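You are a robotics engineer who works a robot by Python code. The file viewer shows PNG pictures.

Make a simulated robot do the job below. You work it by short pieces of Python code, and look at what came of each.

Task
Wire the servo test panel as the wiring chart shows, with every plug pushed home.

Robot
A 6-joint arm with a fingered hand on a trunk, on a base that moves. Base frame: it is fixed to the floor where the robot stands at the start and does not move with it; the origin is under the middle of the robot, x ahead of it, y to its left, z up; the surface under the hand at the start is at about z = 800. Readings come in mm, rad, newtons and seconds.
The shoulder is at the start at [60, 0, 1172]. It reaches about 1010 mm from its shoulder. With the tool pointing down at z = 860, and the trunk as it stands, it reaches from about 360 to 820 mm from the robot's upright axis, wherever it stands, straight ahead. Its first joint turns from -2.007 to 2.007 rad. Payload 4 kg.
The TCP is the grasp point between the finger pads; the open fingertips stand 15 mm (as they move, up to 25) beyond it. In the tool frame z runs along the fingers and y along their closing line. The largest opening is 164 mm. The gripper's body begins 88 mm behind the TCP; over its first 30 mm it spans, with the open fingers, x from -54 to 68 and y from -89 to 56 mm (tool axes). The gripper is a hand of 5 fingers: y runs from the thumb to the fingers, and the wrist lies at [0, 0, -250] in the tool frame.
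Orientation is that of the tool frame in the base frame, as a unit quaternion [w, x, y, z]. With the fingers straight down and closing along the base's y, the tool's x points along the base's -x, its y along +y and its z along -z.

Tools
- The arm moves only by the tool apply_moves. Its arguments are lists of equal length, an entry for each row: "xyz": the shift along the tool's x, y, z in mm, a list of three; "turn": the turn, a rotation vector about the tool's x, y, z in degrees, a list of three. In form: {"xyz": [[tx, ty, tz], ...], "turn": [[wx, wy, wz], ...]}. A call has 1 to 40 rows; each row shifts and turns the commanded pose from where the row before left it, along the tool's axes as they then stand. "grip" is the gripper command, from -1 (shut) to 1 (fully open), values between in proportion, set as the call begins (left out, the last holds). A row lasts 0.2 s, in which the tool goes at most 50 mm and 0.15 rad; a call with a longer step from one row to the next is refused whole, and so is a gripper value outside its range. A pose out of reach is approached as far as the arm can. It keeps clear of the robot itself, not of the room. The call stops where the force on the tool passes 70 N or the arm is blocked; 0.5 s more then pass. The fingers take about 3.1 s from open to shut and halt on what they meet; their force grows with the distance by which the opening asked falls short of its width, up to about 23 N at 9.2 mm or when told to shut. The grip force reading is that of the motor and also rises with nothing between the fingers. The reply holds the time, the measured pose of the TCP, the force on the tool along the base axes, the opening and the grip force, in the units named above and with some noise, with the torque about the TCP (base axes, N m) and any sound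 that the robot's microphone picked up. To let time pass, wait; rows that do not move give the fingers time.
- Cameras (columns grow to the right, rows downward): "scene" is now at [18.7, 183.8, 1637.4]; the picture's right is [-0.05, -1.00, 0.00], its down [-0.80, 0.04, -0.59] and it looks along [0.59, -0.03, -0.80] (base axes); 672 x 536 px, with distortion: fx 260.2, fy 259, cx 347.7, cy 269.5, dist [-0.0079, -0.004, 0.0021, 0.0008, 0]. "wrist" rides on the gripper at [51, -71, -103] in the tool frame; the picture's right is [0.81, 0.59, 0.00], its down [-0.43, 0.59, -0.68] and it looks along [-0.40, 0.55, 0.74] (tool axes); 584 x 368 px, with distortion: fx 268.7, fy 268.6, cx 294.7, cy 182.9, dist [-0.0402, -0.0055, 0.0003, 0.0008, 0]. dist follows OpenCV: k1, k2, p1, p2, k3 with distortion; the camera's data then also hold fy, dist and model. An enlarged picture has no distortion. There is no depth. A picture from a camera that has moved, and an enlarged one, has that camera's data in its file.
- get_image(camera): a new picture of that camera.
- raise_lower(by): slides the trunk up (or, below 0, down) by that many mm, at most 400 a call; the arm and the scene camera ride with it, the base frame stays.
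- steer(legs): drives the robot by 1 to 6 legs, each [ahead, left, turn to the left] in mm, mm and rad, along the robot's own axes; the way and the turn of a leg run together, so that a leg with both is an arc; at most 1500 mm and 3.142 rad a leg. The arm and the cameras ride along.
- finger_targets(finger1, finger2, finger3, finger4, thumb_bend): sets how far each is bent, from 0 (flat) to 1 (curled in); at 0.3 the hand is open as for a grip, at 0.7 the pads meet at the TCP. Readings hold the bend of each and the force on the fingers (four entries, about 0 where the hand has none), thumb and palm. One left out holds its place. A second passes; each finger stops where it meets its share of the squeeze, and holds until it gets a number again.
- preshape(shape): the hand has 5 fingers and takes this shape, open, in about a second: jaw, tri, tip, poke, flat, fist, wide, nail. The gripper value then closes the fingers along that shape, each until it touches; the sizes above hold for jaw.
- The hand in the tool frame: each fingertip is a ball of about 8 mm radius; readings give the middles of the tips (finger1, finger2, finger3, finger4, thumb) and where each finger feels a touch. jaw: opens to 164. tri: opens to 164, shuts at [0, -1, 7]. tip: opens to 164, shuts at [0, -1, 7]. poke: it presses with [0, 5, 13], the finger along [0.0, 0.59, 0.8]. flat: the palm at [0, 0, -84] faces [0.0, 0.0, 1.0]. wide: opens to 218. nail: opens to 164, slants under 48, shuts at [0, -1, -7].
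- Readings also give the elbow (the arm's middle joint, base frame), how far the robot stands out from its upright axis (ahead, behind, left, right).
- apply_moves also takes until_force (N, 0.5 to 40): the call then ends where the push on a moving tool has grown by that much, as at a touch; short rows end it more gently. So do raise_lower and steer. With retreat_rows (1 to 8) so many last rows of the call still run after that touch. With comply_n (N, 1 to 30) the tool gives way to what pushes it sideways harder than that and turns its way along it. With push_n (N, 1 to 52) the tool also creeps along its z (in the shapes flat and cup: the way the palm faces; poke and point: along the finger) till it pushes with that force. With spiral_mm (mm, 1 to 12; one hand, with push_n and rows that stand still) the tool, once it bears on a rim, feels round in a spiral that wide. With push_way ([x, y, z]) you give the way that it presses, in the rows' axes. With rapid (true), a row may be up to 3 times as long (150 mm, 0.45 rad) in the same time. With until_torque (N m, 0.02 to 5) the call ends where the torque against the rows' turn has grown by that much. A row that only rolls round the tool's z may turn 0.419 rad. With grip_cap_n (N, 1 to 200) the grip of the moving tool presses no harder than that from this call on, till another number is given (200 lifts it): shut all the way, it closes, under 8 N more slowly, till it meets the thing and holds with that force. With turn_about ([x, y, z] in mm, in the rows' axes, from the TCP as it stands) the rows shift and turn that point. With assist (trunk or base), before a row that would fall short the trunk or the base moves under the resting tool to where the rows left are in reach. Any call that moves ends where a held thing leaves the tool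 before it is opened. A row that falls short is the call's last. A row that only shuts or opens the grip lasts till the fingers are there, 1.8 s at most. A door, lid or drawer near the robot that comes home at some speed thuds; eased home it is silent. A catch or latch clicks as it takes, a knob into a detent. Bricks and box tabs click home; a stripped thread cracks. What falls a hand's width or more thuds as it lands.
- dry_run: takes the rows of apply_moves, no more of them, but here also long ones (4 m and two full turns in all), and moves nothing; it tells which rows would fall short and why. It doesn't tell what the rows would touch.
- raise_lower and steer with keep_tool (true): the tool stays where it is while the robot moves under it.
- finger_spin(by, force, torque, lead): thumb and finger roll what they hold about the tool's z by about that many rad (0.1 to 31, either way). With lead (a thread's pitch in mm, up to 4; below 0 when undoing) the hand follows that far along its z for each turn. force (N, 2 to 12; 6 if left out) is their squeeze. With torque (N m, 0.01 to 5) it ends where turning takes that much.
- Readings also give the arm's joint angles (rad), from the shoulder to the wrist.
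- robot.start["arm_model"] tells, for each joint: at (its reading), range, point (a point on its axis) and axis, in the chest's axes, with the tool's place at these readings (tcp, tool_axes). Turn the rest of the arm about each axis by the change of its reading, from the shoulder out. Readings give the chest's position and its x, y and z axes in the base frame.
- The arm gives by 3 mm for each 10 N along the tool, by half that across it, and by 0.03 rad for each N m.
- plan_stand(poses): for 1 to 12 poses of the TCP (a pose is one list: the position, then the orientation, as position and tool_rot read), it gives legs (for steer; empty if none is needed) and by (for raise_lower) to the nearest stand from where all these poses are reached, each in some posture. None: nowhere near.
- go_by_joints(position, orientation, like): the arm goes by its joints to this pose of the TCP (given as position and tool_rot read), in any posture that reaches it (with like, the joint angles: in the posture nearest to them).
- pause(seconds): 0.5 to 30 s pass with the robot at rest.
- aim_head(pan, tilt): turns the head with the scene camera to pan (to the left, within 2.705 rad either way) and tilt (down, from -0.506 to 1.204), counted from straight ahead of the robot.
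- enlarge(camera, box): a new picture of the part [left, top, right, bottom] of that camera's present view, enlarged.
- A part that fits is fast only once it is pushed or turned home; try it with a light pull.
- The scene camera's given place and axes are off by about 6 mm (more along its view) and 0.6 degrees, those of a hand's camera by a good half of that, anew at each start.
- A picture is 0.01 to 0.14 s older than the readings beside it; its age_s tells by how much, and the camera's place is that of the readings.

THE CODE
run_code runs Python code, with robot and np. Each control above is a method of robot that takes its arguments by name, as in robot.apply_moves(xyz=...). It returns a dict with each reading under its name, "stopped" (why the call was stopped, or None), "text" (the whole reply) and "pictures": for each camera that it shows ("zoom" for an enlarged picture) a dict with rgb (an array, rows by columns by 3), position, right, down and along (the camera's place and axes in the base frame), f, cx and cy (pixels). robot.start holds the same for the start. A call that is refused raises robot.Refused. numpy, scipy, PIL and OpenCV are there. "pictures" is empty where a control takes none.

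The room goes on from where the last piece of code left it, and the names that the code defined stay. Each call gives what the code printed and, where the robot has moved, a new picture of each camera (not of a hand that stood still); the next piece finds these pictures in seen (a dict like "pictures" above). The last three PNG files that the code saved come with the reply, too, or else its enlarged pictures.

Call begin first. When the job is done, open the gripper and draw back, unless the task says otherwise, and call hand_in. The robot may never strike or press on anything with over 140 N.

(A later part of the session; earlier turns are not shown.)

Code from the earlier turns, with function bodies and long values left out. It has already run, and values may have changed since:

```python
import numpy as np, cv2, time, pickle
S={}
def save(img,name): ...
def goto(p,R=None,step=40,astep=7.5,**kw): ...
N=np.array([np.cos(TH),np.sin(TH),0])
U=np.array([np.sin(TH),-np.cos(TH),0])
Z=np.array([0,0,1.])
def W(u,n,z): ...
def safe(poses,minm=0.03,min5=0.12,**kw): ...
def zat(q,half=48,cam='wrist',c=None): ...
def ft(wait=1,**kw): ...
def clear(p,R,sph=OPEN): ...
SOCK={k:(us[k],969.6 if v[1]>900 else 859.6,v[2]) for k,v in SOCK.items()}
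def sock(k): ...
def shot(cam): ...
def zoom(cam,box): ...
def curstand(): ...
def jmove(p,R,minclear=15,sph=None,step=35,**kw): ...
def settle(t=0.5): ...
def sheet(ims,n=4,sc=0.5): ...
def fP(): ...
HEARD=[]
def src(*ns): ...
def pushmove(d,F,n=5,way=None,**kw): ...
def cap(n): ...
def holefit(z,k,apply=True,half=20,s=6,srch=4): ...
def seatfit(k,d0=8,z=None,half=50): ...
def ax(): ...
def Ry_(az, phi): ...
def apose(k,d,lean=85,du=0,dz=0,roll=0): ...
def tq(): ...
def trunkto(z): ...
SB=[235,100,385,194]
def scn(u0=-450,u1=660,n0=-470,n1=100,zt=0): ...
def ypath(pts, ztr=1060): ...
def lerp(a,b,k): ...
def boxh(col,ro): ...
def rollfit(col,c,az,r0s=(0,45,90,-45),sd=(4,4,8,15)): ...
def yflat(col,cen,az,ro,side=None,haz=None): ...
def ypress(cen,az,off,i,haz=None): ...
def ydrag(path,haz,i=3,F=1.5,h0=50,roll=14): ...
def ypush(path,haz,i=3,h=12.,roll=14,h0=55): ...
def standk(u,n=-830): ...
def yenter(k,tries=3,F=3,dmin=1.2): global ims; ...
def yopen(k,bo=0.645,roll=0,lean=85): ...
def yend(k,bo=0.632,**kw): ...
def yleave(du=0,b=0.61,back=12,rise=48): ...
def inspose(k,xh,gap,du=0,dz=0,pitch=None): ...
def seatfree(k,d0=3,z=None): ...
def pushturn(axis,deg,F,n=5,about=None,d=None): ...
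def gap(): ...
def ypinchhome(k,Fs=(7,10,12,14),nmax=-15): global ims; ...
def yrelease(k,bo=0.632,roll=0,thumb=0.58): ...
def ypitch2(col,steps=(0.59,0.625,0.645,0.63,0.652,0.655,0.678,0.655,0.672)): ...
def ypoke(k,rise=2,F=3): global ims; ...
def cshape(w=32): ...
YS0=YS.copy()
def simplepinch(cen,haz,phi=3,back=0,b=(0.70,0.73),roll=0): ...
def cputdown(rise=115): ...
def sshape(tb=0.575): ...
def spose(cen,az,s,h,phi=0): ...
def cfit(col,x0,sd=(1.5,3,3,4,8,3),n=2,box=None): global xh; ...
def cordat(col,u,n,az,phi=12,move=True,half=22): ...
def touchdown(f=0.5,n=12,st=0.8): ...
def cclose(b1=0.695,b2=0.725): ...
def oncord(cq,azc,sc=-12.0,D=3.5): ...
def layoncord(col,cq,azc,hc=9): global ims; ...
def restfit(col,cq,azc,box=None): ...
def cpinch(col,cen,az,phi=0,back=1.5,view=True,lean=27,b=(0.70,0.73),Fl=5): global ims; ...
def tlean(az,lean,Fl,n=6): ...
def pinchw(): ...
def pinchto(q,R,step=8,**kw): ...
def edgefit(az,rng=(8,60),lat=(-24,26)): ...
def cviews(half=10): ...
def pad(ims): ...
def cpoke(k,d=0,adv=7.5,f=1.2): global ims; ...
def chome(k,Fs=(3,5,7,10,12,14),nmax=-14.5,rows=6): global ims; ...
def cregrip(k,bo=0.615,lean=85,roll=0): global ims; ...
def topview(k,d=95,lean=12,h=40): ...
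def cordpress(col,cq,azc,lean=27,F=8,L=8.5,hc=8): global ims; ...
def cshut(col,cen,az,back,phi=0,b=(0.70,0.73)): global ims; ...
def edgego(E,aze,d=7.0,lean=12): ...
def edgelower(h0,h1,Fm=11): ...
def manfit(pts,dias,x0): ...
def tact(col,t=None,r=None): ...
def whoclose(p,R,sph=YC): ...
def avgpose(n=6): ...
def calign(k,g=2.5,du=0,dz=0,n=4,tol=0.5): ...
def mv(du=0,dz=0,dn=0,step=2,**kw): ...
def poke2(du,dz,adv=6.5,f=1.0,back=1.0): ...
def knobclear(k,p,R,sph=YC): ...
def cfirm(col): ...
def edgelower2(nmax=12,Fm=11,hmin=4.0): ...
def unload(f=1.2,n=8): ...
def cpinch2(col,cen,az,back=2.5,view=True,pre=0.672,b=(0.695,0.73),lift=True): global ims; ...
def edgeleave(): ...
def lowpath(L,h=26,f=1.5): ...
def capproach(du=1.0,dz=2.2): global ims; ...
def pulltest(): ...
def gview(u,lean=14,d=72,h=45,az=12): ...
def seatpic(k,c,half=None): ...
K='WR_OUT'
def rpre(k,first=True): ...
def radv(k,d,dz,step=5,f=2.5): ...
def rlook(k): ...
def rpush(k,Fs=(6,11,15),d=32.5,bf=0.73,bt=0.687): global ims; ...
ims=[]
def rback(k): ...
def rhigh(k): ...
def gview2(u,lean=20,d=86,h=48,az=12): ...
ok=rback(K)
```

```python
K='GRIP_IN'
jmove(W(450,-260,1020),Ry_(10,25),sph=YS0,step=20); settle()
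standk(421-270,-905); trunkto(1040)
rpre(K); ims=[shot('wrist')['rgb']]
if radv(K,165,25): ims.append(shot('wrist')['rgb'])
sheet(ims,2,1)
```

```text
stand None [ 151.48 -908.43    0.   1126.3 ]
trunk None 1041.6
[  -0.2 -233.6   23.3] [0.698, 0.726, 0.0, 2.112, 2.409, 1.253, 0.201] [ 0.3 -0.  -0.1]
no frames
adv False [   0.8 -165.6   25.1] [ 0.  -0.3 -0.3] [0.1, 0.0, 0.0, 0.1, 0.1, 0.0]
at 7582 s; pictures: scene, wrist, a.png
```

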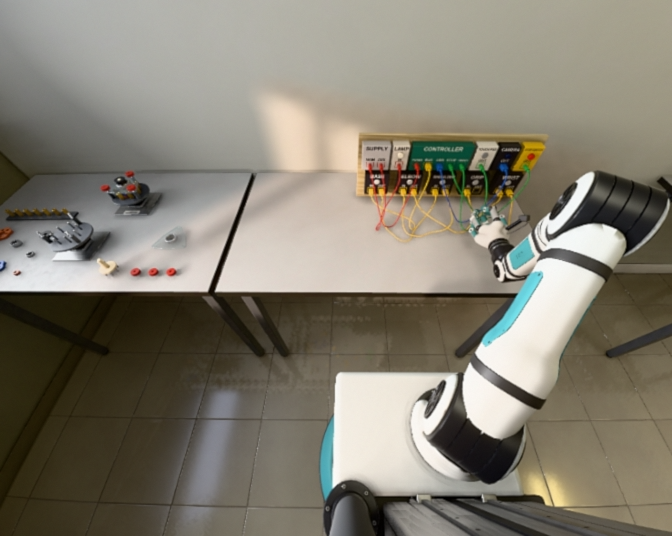

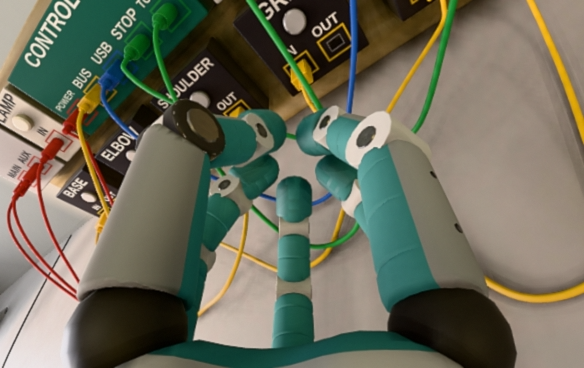

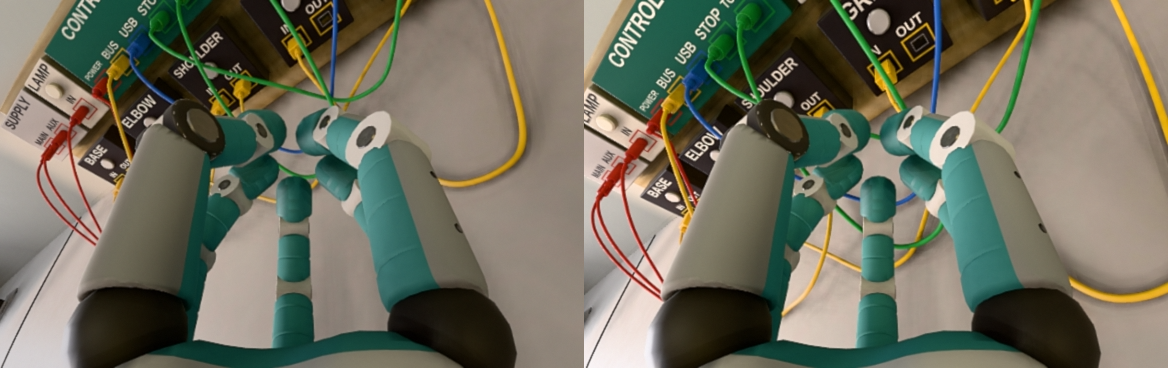

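```python
c=shot('wrist'); c2=shot('scene'); save(c['rgb'],'w.png') if False else None
import inspect
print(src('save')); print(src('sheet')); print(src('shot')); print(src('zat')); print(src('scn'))
from PIL import Image
Image.fromarray(c['rgb']).resize((1168,736)).save('w.png'); Image.fromarray(c2['rgb']).resize((1344,1072)).save('s.png')
print(ax(),fP())
```

```text
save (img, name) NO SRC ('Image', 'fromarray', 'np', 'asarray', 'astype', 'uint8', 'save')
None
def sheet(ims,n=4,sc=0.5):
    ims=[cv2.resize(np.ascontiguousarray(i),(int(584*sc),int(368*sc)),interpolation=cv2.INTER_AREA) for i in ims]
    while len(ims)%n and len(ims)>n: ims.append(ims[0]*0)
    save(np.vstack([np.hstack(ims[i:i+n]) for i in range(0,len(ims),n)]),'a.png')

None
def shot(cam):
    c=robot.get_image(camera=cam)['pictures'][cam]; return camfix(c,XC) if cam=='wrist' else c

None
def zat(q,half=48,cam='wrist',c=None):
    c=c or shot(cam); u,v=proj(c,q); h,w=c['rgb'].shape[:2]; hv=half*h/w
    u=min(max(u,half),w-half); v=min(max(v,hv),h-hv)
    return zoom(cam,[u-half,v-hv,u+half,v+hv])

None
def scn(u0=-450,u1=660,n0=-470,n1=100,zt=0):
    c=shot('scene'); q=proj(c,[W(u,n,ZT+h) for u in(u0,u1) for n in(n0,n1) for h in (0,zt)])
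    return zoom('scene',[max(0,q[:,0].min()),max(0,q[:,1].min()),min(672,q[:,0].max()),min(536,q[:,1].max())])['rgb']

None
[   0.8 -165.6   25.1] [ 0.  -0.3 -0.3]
at 7582 s; pictures: w.png, s.png
```

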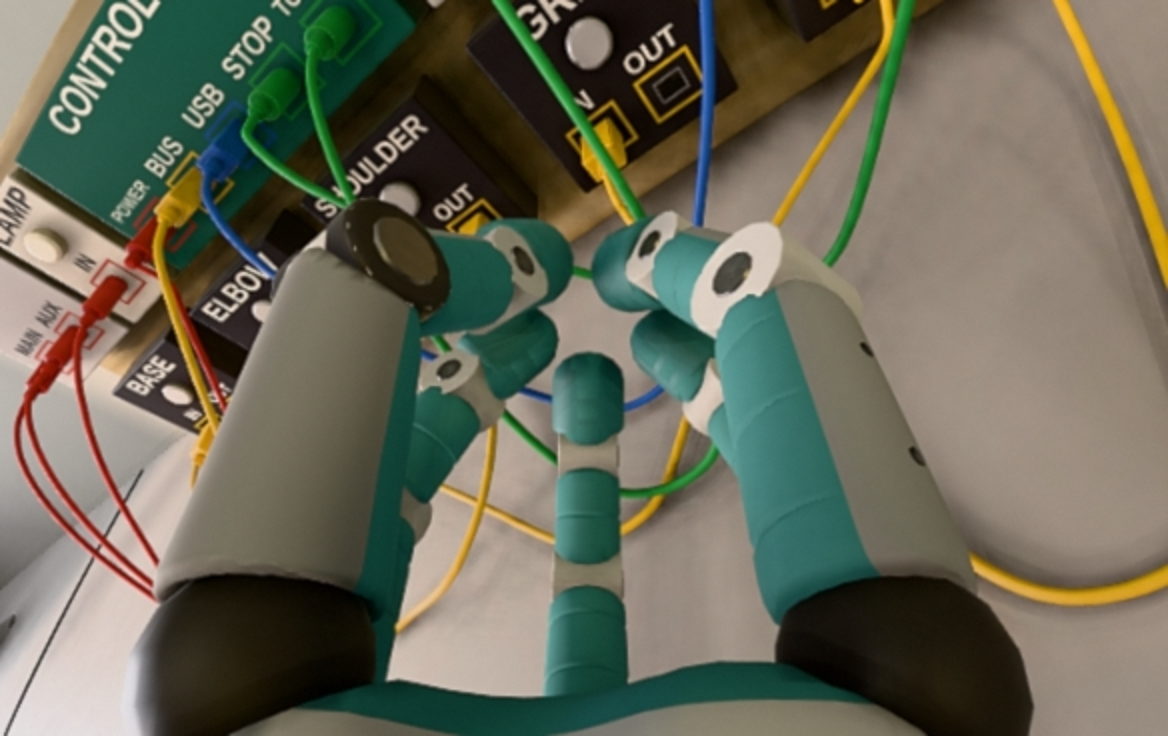

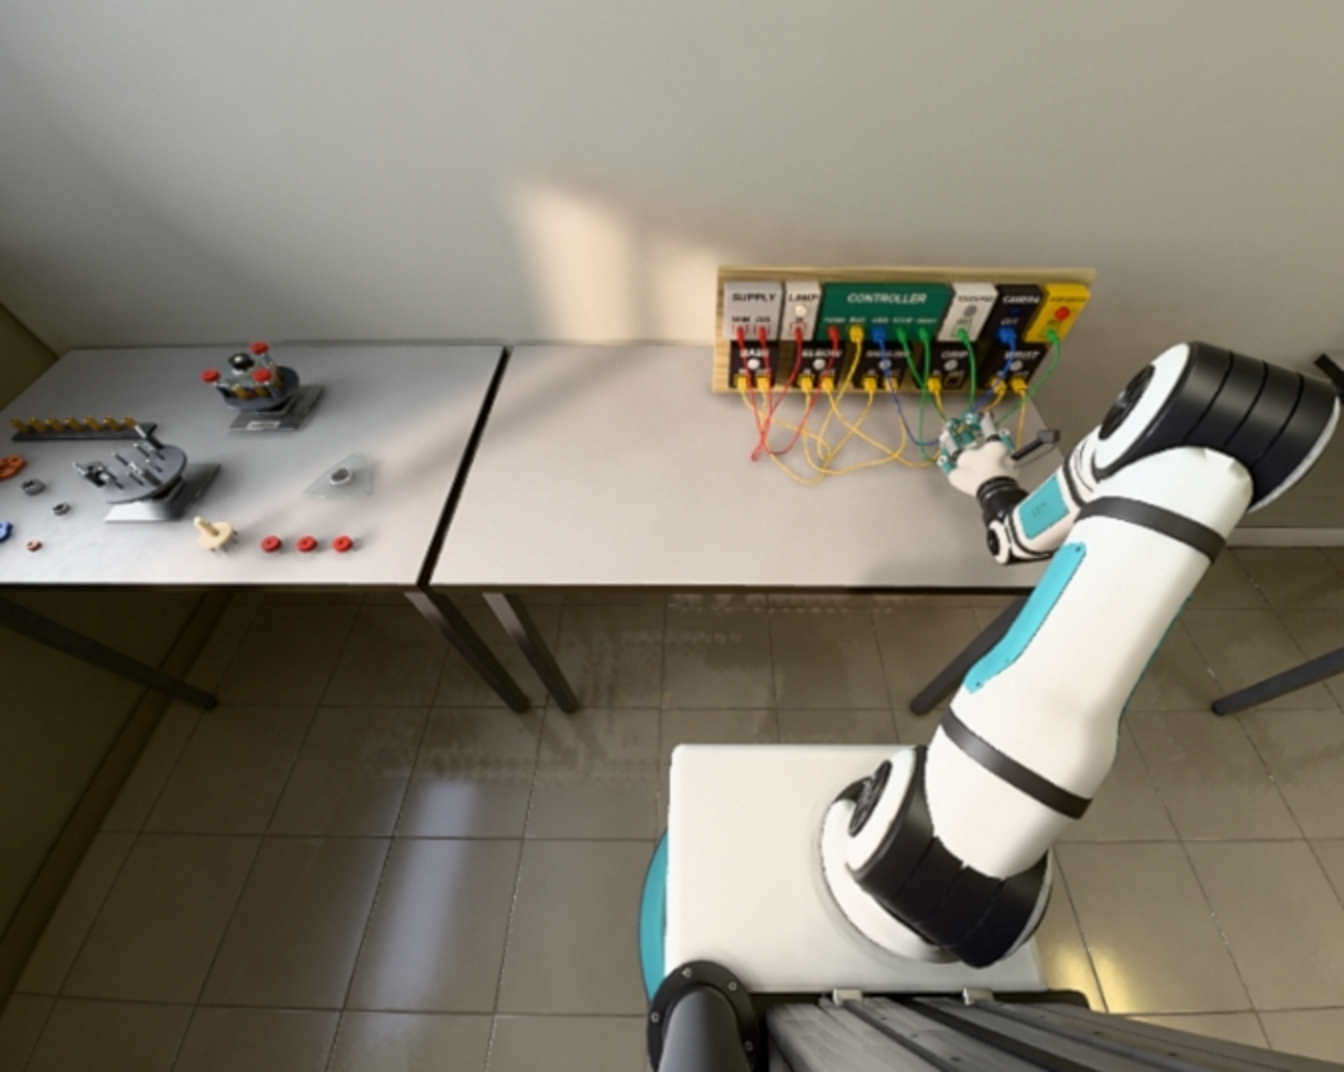

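```python
ims=[]
ok=radv(K,135,24,step=4); ims.append(shot('wrist')['rgb'])
if ok: ok=radv(K,110,23,step=4); ims.append(shot('wrist')['rgb'])
ims.append(scn(280,640,-300,0,200))
sheet(ims,2,1.0)
```

```text
adv False [  -1.4 -134.5   25.1] [-0.1  0.   0.1] [0.0, 0.1, 0.0, 0.1, 0.0, 0.0]
adv False [   1.1 -111.6   23.5] [-0.3 -0.2 -0.1] [0.0, 0.1, 0.0, 0.1, 0.1, 0.0]
at 7586 s; pictures: scene, wrist, a.png
```

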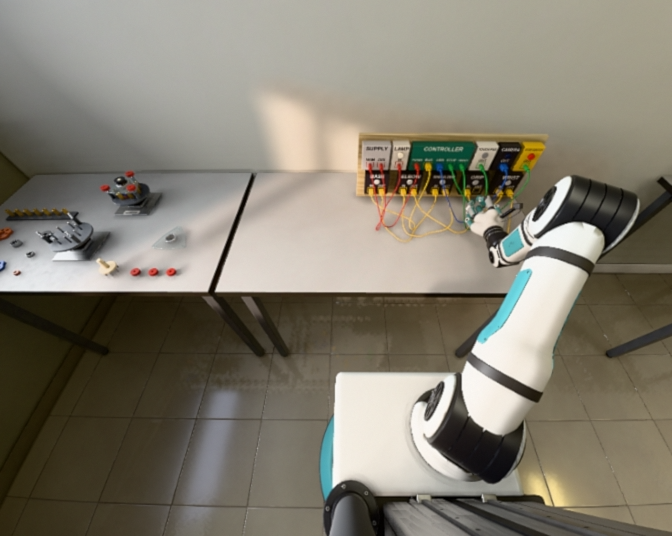

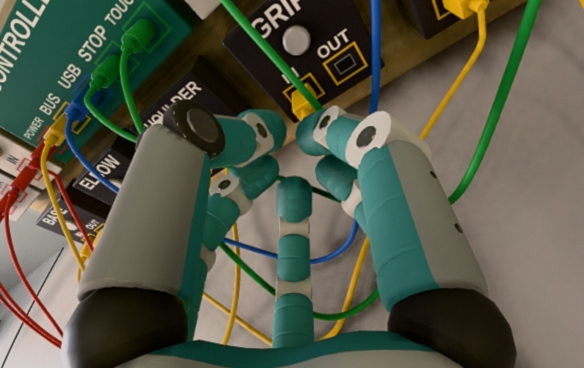

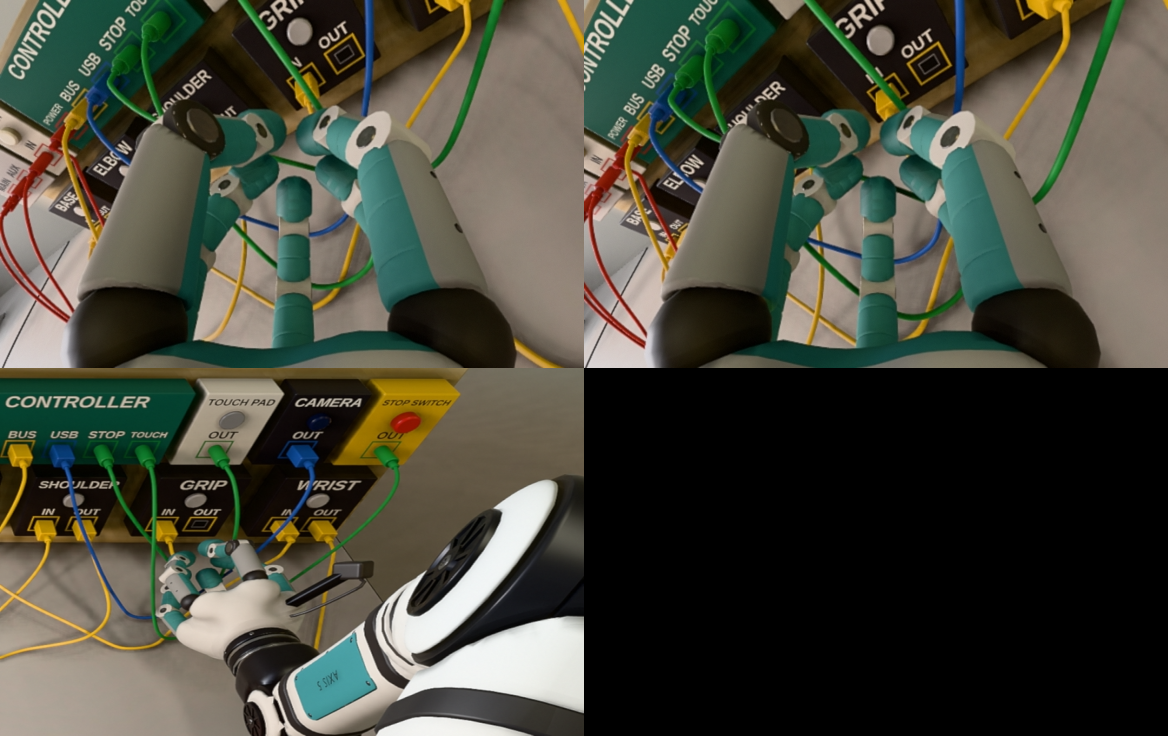

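```python
ims=[]
ok=radv(K,85,21,step=4); ims.append(shot('wrist')['rgb'])
if ok: ok=radv(K,62,18,step=4); ims.append(shot('wrist')['rgb'])
ims.append(scn(280,640,-300,0,200))
x=rlook(K); print(x)
sheet(ims,2,1.0)
```

```text
adv False [ -0.8 -84.6  21.2] [ 0.  -0.1 -0. ] [0.1, 0.0, 0.1, 0.0, 0.0, 0.1]
adv False [  0.1 -61.7  17.6] [ 0.   0.  -0.1] [0.0, 0.0, 0.0, 0.0, 0.1, 0.1]
hole apparent 0.8,-1.7 score 18,61 -> du 1.4 dn -2.0 dz -0.5
hole apparent -0.1,-0.7 score 21,59 -> du 0.2 dn -0.8 dz -0.2
seat [10.2  1.2  1.  -0.  -0.3 -0.1] -9.0 of 12.0
[10.199  1.227  0.988 -0.047 -0.303 -0.081]
at 7591 s; pictures: scene, wrist, a.png
```

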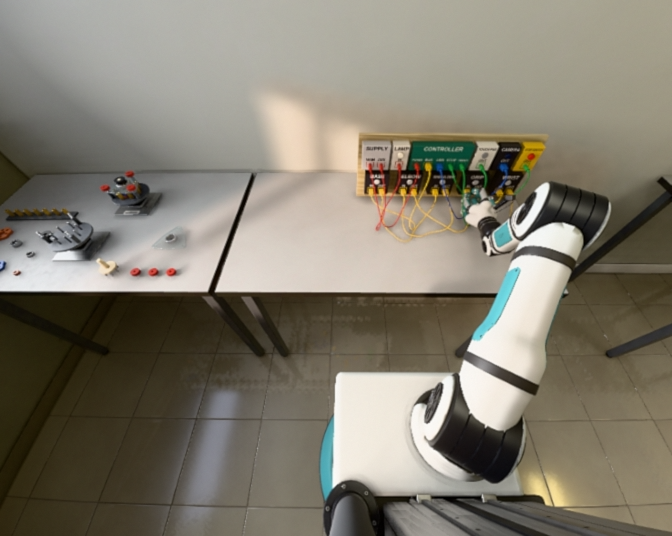

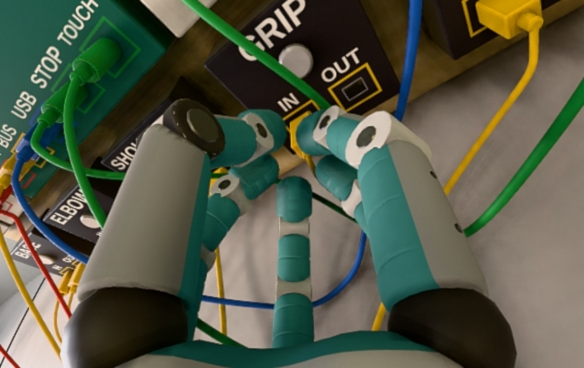

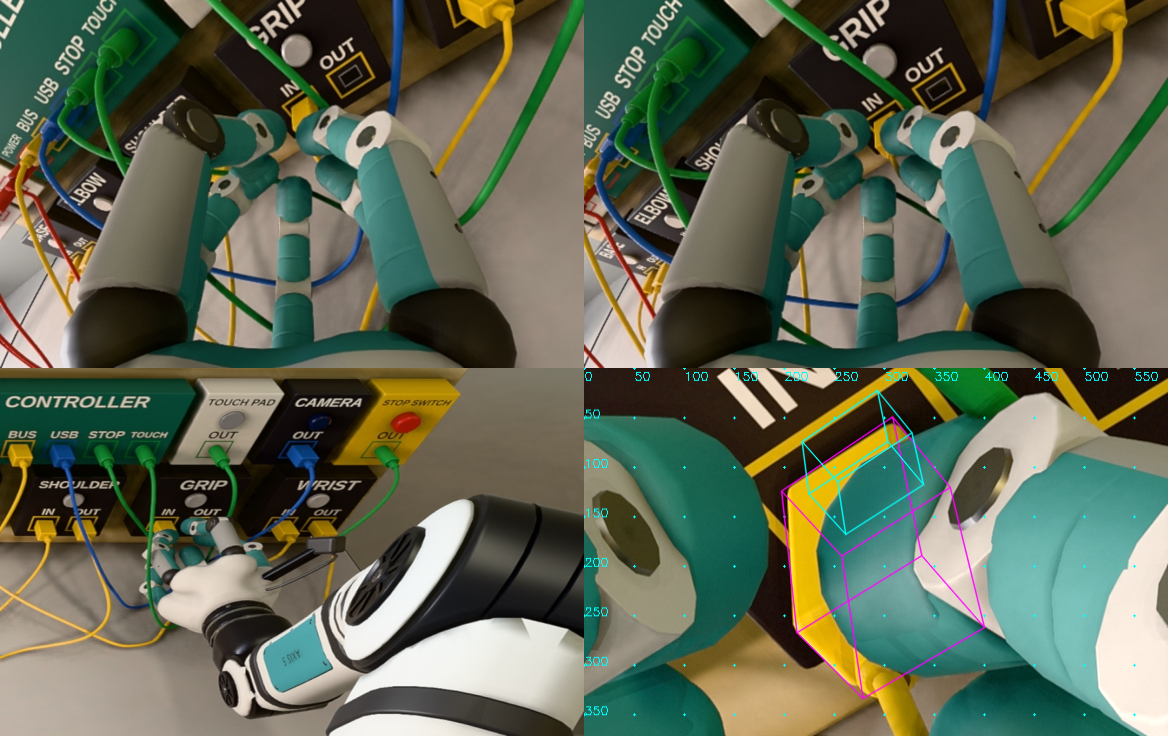

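```python
ims=[]
ok=rpush(K); print(ok)
ims.append(shot('wrist')['rgb'])
sheet(ims,2,1.0)
```

```text
adv False [  1.  -47.9   1. ] [-0.8  1.7 -0.7] [0.1, 0.0, 0.0, 0.1, 0.0, 0.0]
adv False [ -1.1 -31.4  -0.5] [-0.9  1.9 -1. ] [0.1, 0.0, 0.0, 0.4, 0.0, 0.0]
[0.67, 0.69, 0.69, 0.67, 0.67] [5.1, 5.9, 5.0, 5.1, 3.0, 0.0] [-0.3  0.5 -6.2] [  3. -10.  20.]
6 [-0.4  0.4 -6.7] [ 28.  60. -14.] [ -0.7 -35.5  -2.6] [3.5, 5.2, 0.1, 7.0, 4.8, 0.0]
11 [ -1.9   1.5 -12.4] [50.  0. -7.] [ -0.6 -35.2  -2.6] [4.7, 5.0, 0.0, 9.9, 5.3, 0.0]
15 [  0.    0.2 -14.3] [52. 30. 13.] [ -1.  -35.1  -2.2] [6.2, 5.9, 0.0, 9.8, 4.7, 0.0]
ease [ 0.3  0.4 -7. ]
open [0.1, 0.1, 0.0, 0.0, 0.0, 0.0] [-0.1  1.2 -0.5]
True
at 7613 s; pictures: scene, wrist, a.png
```

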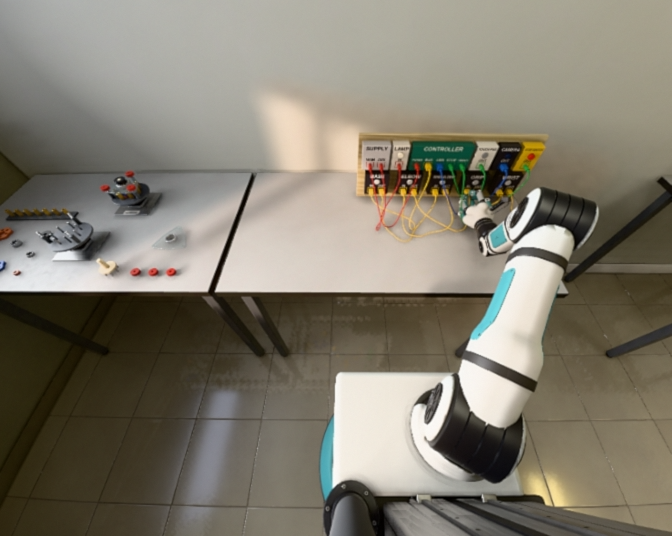

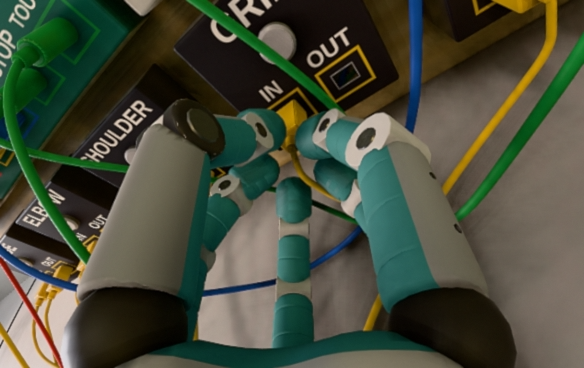

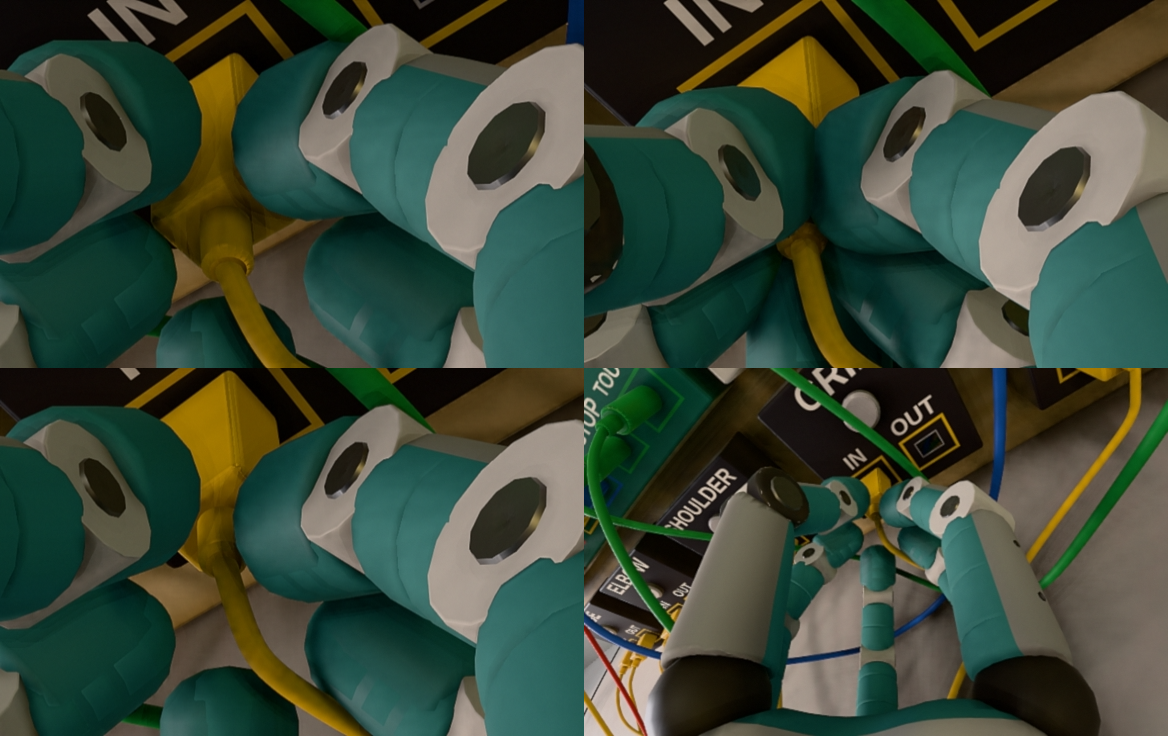

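```python
ims=[]
ok=radv(K,62,18,step=4); ims.append(shot('wrist')['rgb'])
ok=ok and radv(K,120,24,step=5); ims.append(shot('wrist')['rgb'])
ok=ok and radv(K,235,26,step=8); ims.append(shot('wrist')['rgb'])
ims.append(scn(0,640,-300,0,200))
print(ok); sheet(ims,2,1.0)
```

```text
adv False [  0.8 -61.6  18.2] [ 0.2 -0.1 -0.3] [0.1, 0.1, 0.0, 0.0, 0.1, 0.1]
adv False [  -0.7 -120.2   23.8] [0.  0.  0.2] [0.1, 0.0, 0.0, 0.1, 0.0, 0.0]
adv False [   0.1 -231.6   26.9] [-0.2  0.3 -0.3] [0.0, 0.0, 0.0, 0.1, 0.0, 0.1]
True
at 7624 s; pictures: scene, wrist, a.png
```

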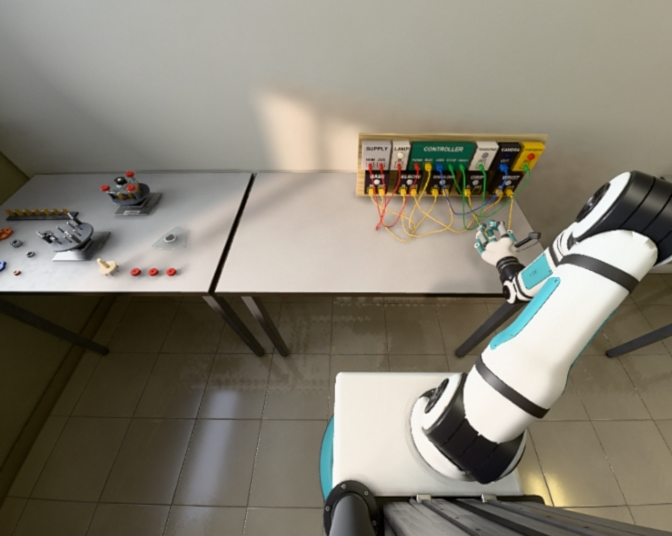

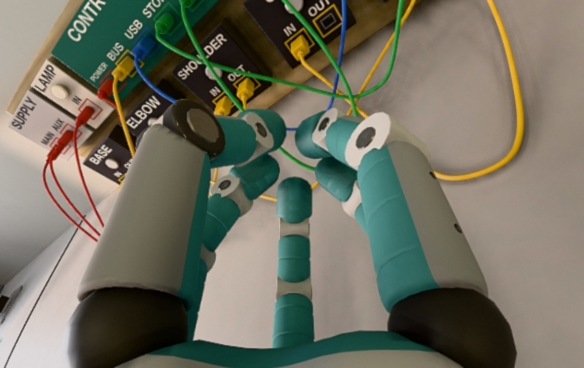

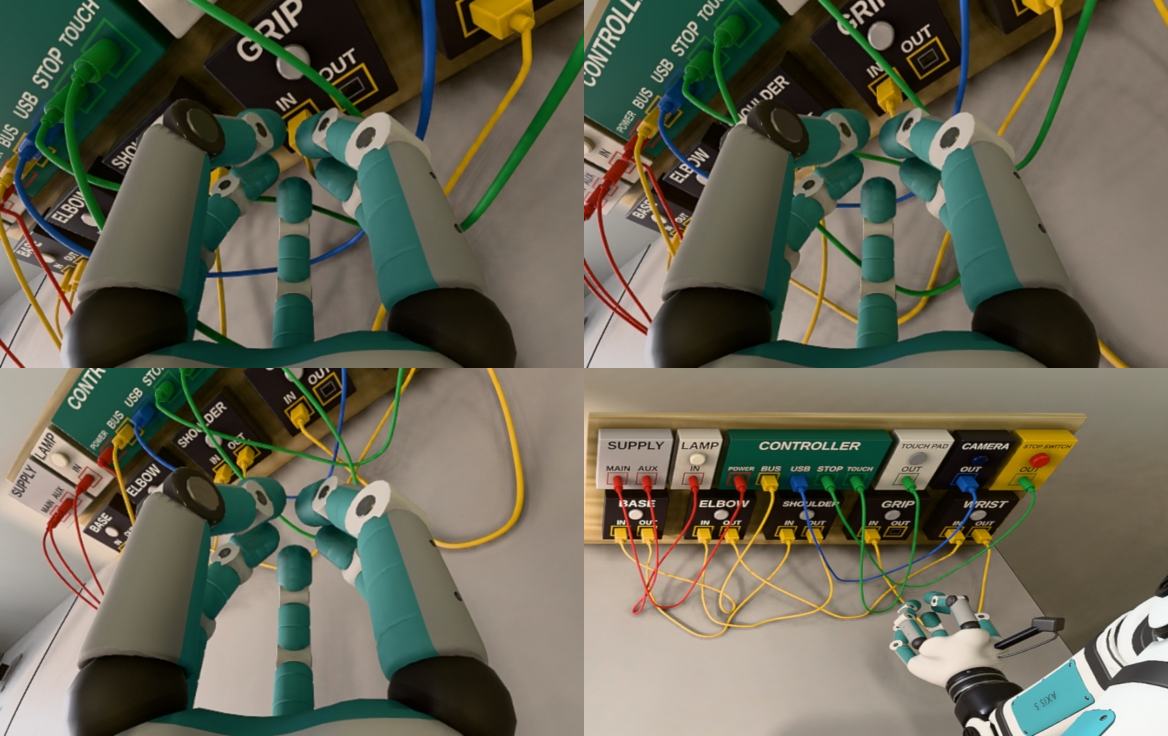

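```python
p,R=apose(K,235,85,dz=86); safe([(p,R)],step=12,until_force=3); settle()
K='SH_IN'
standk(SOCK[K][0]-270,-905); print(curstand())
rpre(K,first=False)
ims=[shot('wrist')['rgb'],scn(0,640,-300,0,200)]; sheet(ims,2,1.0)
```

```text
stand None [  25.74 -908.48   -0.01 1041.7 ]
(np.float64(25.73801758354816), np.float64(-908.4765025680282), np.float64(-0.007310634127855792), 1041.7)
[   0.9 -235.5   27.5] [0.709, 0.716, 0.0, 2.119, 2.389, 1.255, 0.211] [ 0.   0.2 -0. ]
no frames
at 7635 s; pictures: scene, wrist, a.png
```

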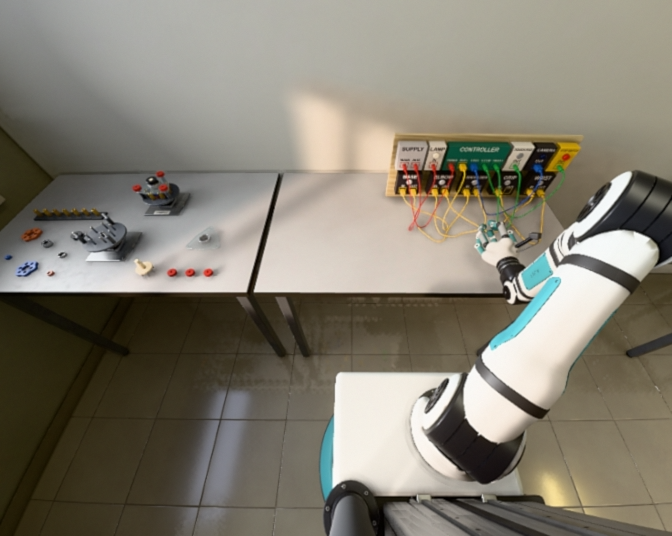

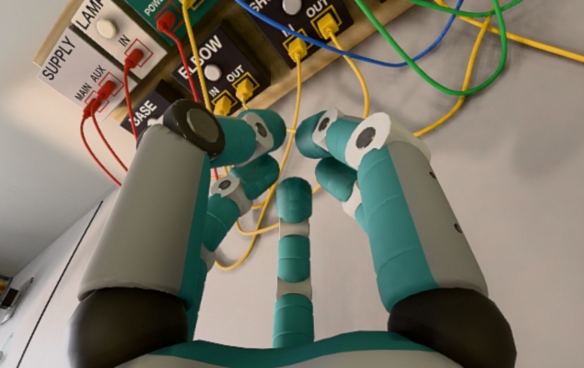

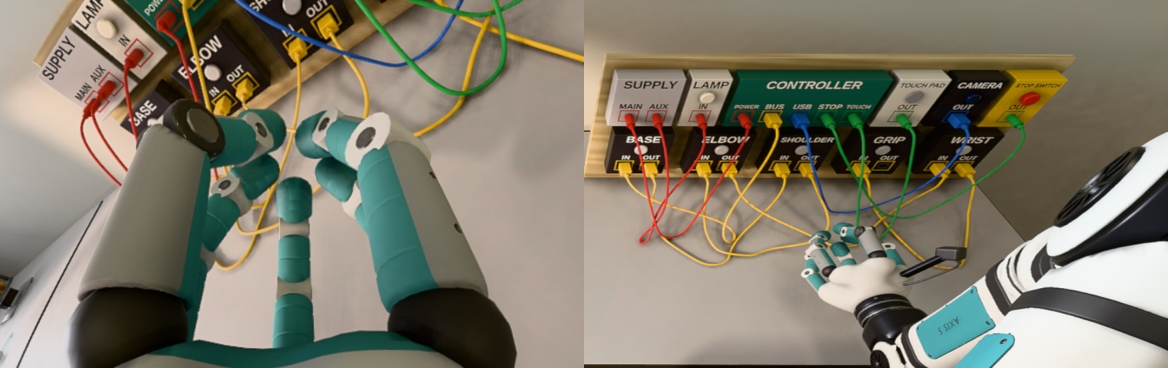

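```python
ims=[]
ok=radv(K,165,25,step=6); ims.append(shot('wrist')['rgb'])
if ok: ok=radv(K,120,24,step=5); ims.append(shot('wrist')['rgb'])
x=rlook(K); print(x)
ims.append(scn(100,540,-300,0,200))
sheet(ims,2,1.0)
```

```text
adv False [   0.8 -164.4   23.9] [ 0.1 -0.3  0. ] [0.0, 0.0, 0.0, 0.0, 0.0, 0.0]
adv False [  -3.1 -120.5   23.8] [-0.2 -0.3  0.1] [0.0, 0.0, 0.1, 0.0, 0.0, 0.0]
hole apparent -1.8,0.8 score 44,62 -> du -2.0 dn 1.0 dz 0.3
hole apparent 0.1,0.4 score 44,63 -> du -0.0 dn 0.5 dz 0.2
seat [10.1 -1.7 -1.2 -0.4 -0.3  0.3] -28.7 of 12.0
[10.141 -1.653 -1.196 -0.361 -0.331  0.306]
at 7642 s; pictures: scene, wrist, a.png
```

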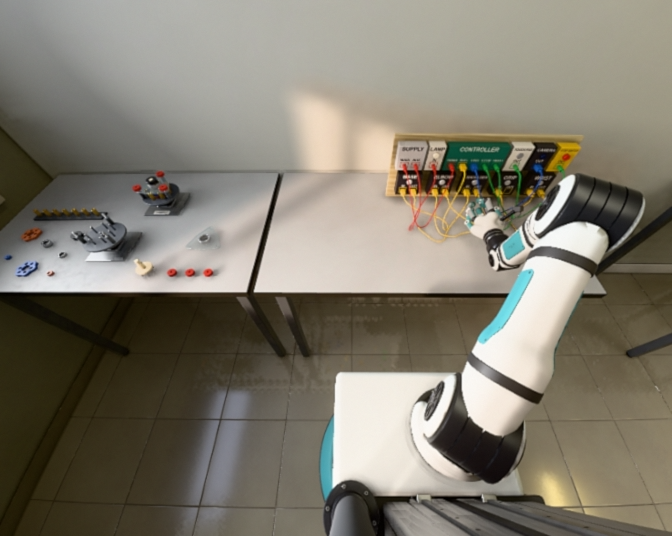

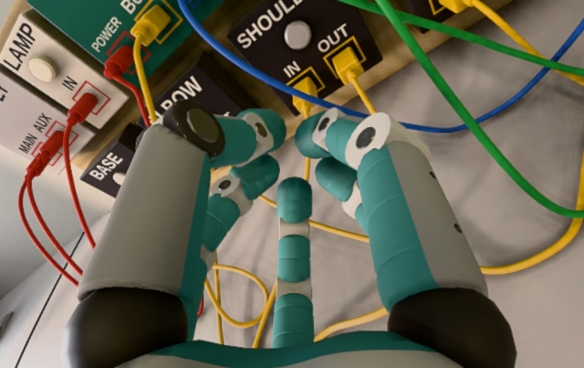

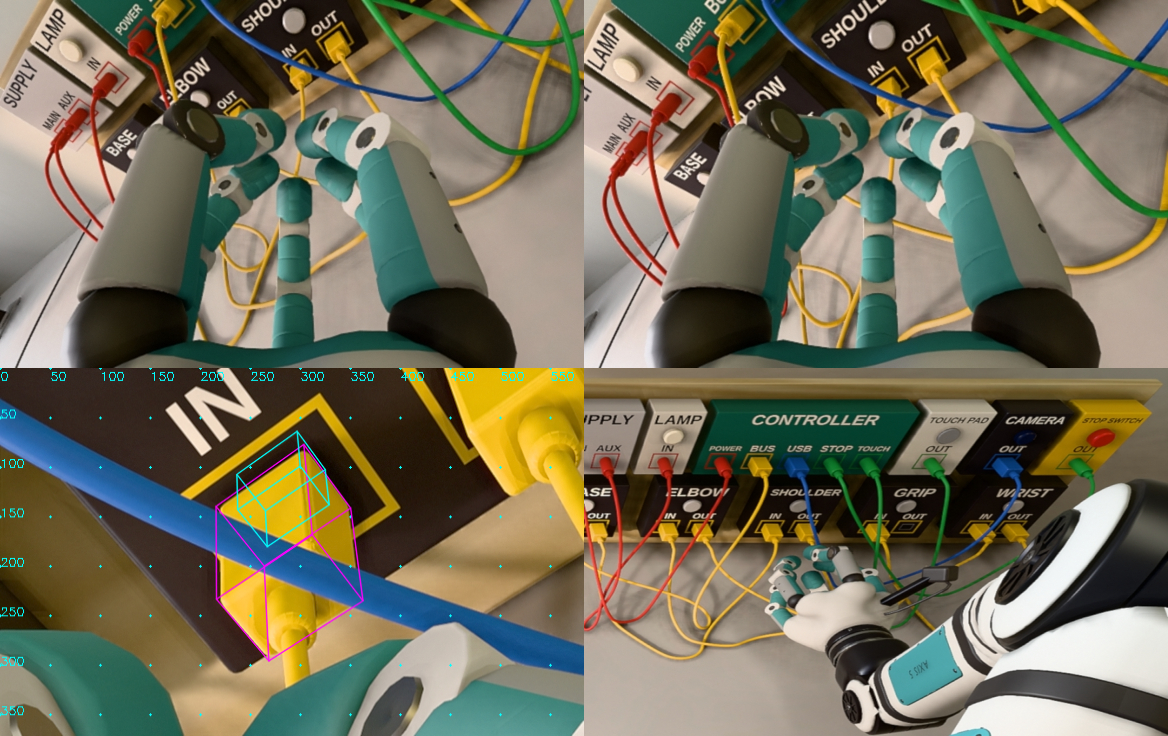

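```python
ims=[]
ok=radv(K,88,21,step=4); ims.append(shot('wrist')['rgb'])
if ok: ok=radv(K,62,18,step=4); ims.append(shot('wrist')['rgb'])
x=rlook(K); print(x)
ims.append(scn(100,540,-300,0,200))
sheet(ims,2,1.0)
```

```text
adv False [  1.8 -86.5  21.7] [0.2 0.3 0. ] [0.1, 0.1, 0.1, 0.0, 0.0, 0.1]
adv False [ -1.7 -62.7  16.5] [ 0.3 -0.8  0.1] [0.0, 0.1, 0.0, 0.0, 0.1, 0.1]
hole apparent -0.1,1.0 score 33,59 -> du -0.5 dn 1.2 dz 0.3
hole apparent 0.2,0.4 score 30,61 -> du 0.1 dn 0.5 dz 0.1
seat [10.6  1.8 -0.2  0.5 -0.4  0.2] -8.3 of 12.0
[10.552  1.815 -0.168  0.528 -0.402  0.204]
at 7647 s; pictures: scene, wrist, a.png
```

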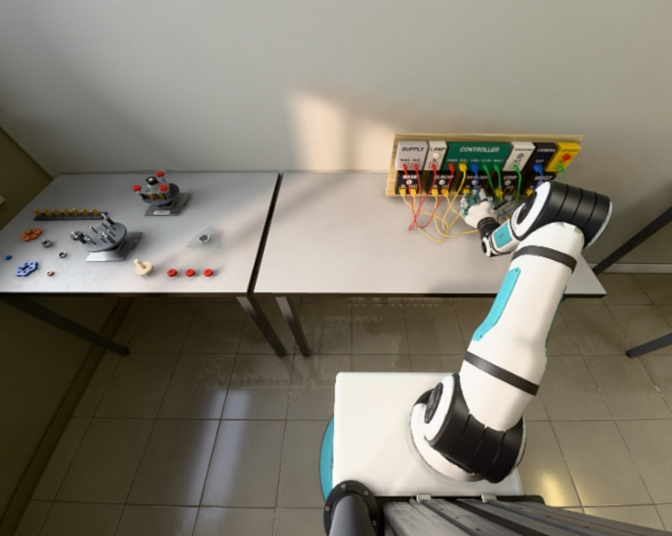

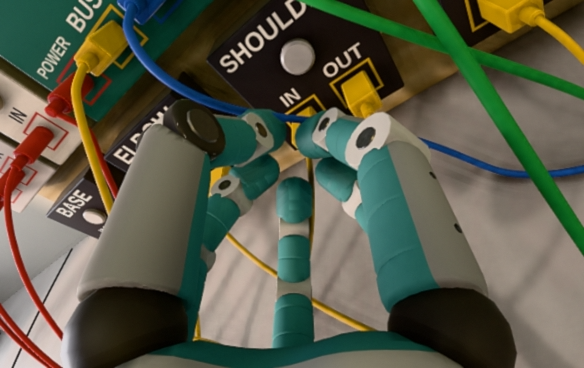

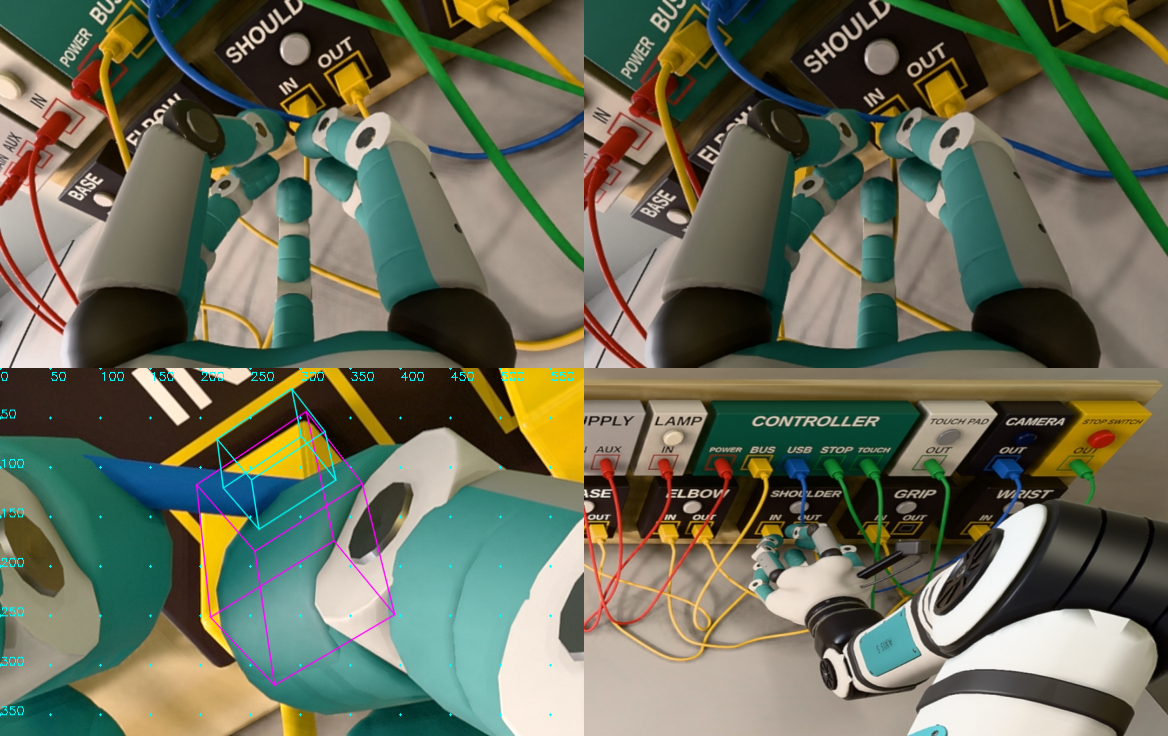

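```python
ims=[]
ok=radv(K,48,0.3,step=3); ims.append(shot('wrist')['rgb']); ims.append(zoom('wrist',SB)['rgb'])
if ok: ok=radv(K,32.5,0,step=2); ims.append(shot('wrist')['rgb']); ims.append(zoom('wrist',SB)['rgb'])
sheet(ims,2,1.0)
```

```text
adv False [  0.9 -47.6   0.6] [-0.3  0.5 -0.2] [0.0, 0.0, 0.1, 0.1, 0.1, 0.1]
adv False [  0.4 -33.5  -0.4] [-0.3  0.1 -1.2] [0.6, 0.0, 0.0, 1.3, 0.0, 0.0]
at 7652 s; pictures: scene, wrist, a.png
```

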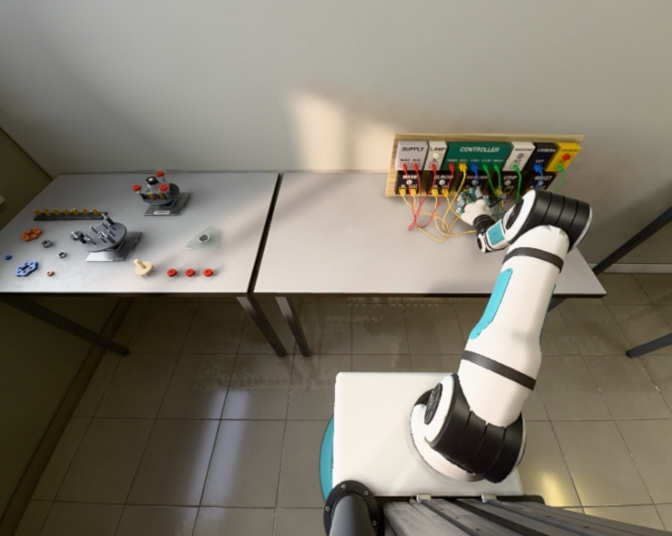

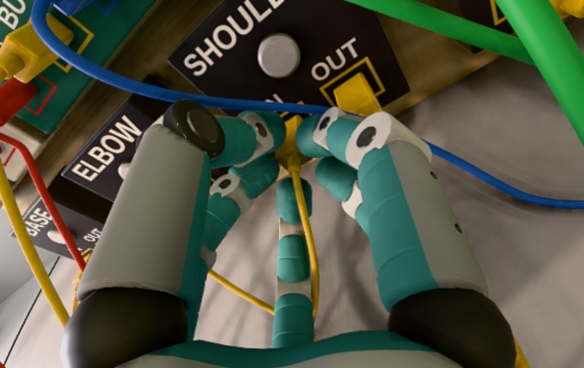

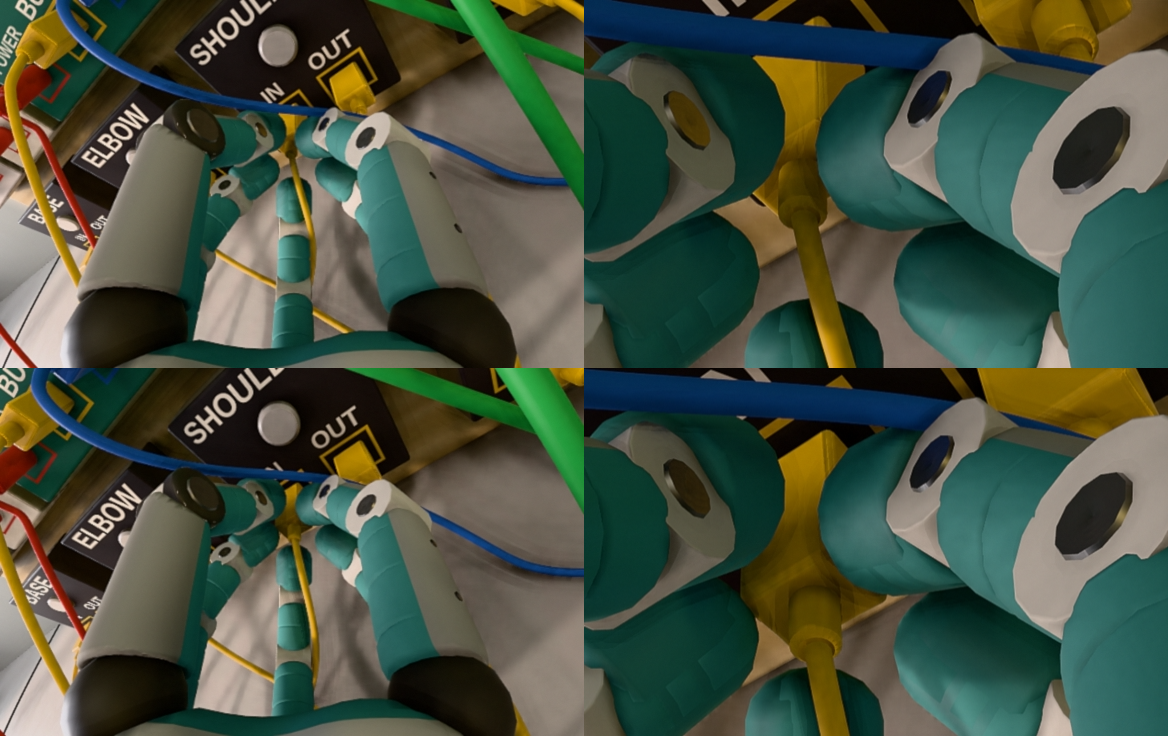

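```python
def rpush2(k,Fs=(6,11,15),bf=0.73,bt=0.687):
    global ims
    cap(22); ft(finger1=bf,finger2=bf,finger3=bf,finger4=bf,thumb_bend=bt,wait=0.6); print(S['r']['bend'],S['r']['finger forces'],fP(),tq())
    for F in Fs:
        f=fP(); dd=np.where(np.abs(f[:2])>1.3,np.clip(f[:2]*0.35,-1.2,1.2),0)
        r=pushmove(U*dd[0]+Z*dd[1],F,8); settle(0.5); print(F,fP(),tq(),ax(),S['r']['finger forces'],[l for l in r['text'].split('\n') if 'ound' in l or 'click' in l])
        if ax()[1]>-22 or np.abs(fP()[:2]).max()>5: break
    ims.append(zoom('wrist',SB)['rgb'])
    f=fP(); dd=np.where(np.abs(f[:2])>0.8,np.clip(f[:2]*0.35,-1.2,1.2),0); pushmove(U*dd[0]+Z*dd[1],8,5); settle(0.5); print('ease',fP())
    pushmove(Z*0,3,5); settle(0.5)
    ft(finger1=0.66,finger2=0.64,finger3=0.64,finger4=0.66,thumb_bend=0.645,wait=0.6); print('open',S['r']['finger forces'],fP())
    r=goto(S['p']-N*12,step=3,until_force=3); settle(); ims.append(zoom('wrist',SB)['rgb']); return True
ims=[]; rpush2(K); ims.append(shot('wrist')['rgb']); sheet(ims,2,1.0)
```

```text
[0.65, 0.66, 0.66, 0.66, 0.67] [4.2, 3.5, 3.4, 4.5, 1.6, 0.0] [-0.1 -0.2 -5.7] [-69.  10.  10.]
6 [-0.4  0.  -6.5] [-33. -20. -16.] [  1.4 -36.3   0.1] [4.3, 3.5, 3.5, 4.4, 2.2, 0.0] []
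11 [  0.1   0.2 -10.7] [-40. -30.   6.] [  0.5 -35.    0.5] [5.1, 4.5, 4.2, 5.0, 2.2, 0.0] []
15 [ -0.3  -0.3 -14.5] [-28. -20.  14.] [  0.4 -33.9   0.4] [5.3, 5.0, 4.7, 5.7, 2.8, 0.1] []
ease [-0.2 -0.1 -8. ]
open [1.1, 0.0, 0.1, 0.1, 0.0, 0.0] [0.8 0.2 0.2]
at 7669 s; pictures: scene, wrist, a.png
```

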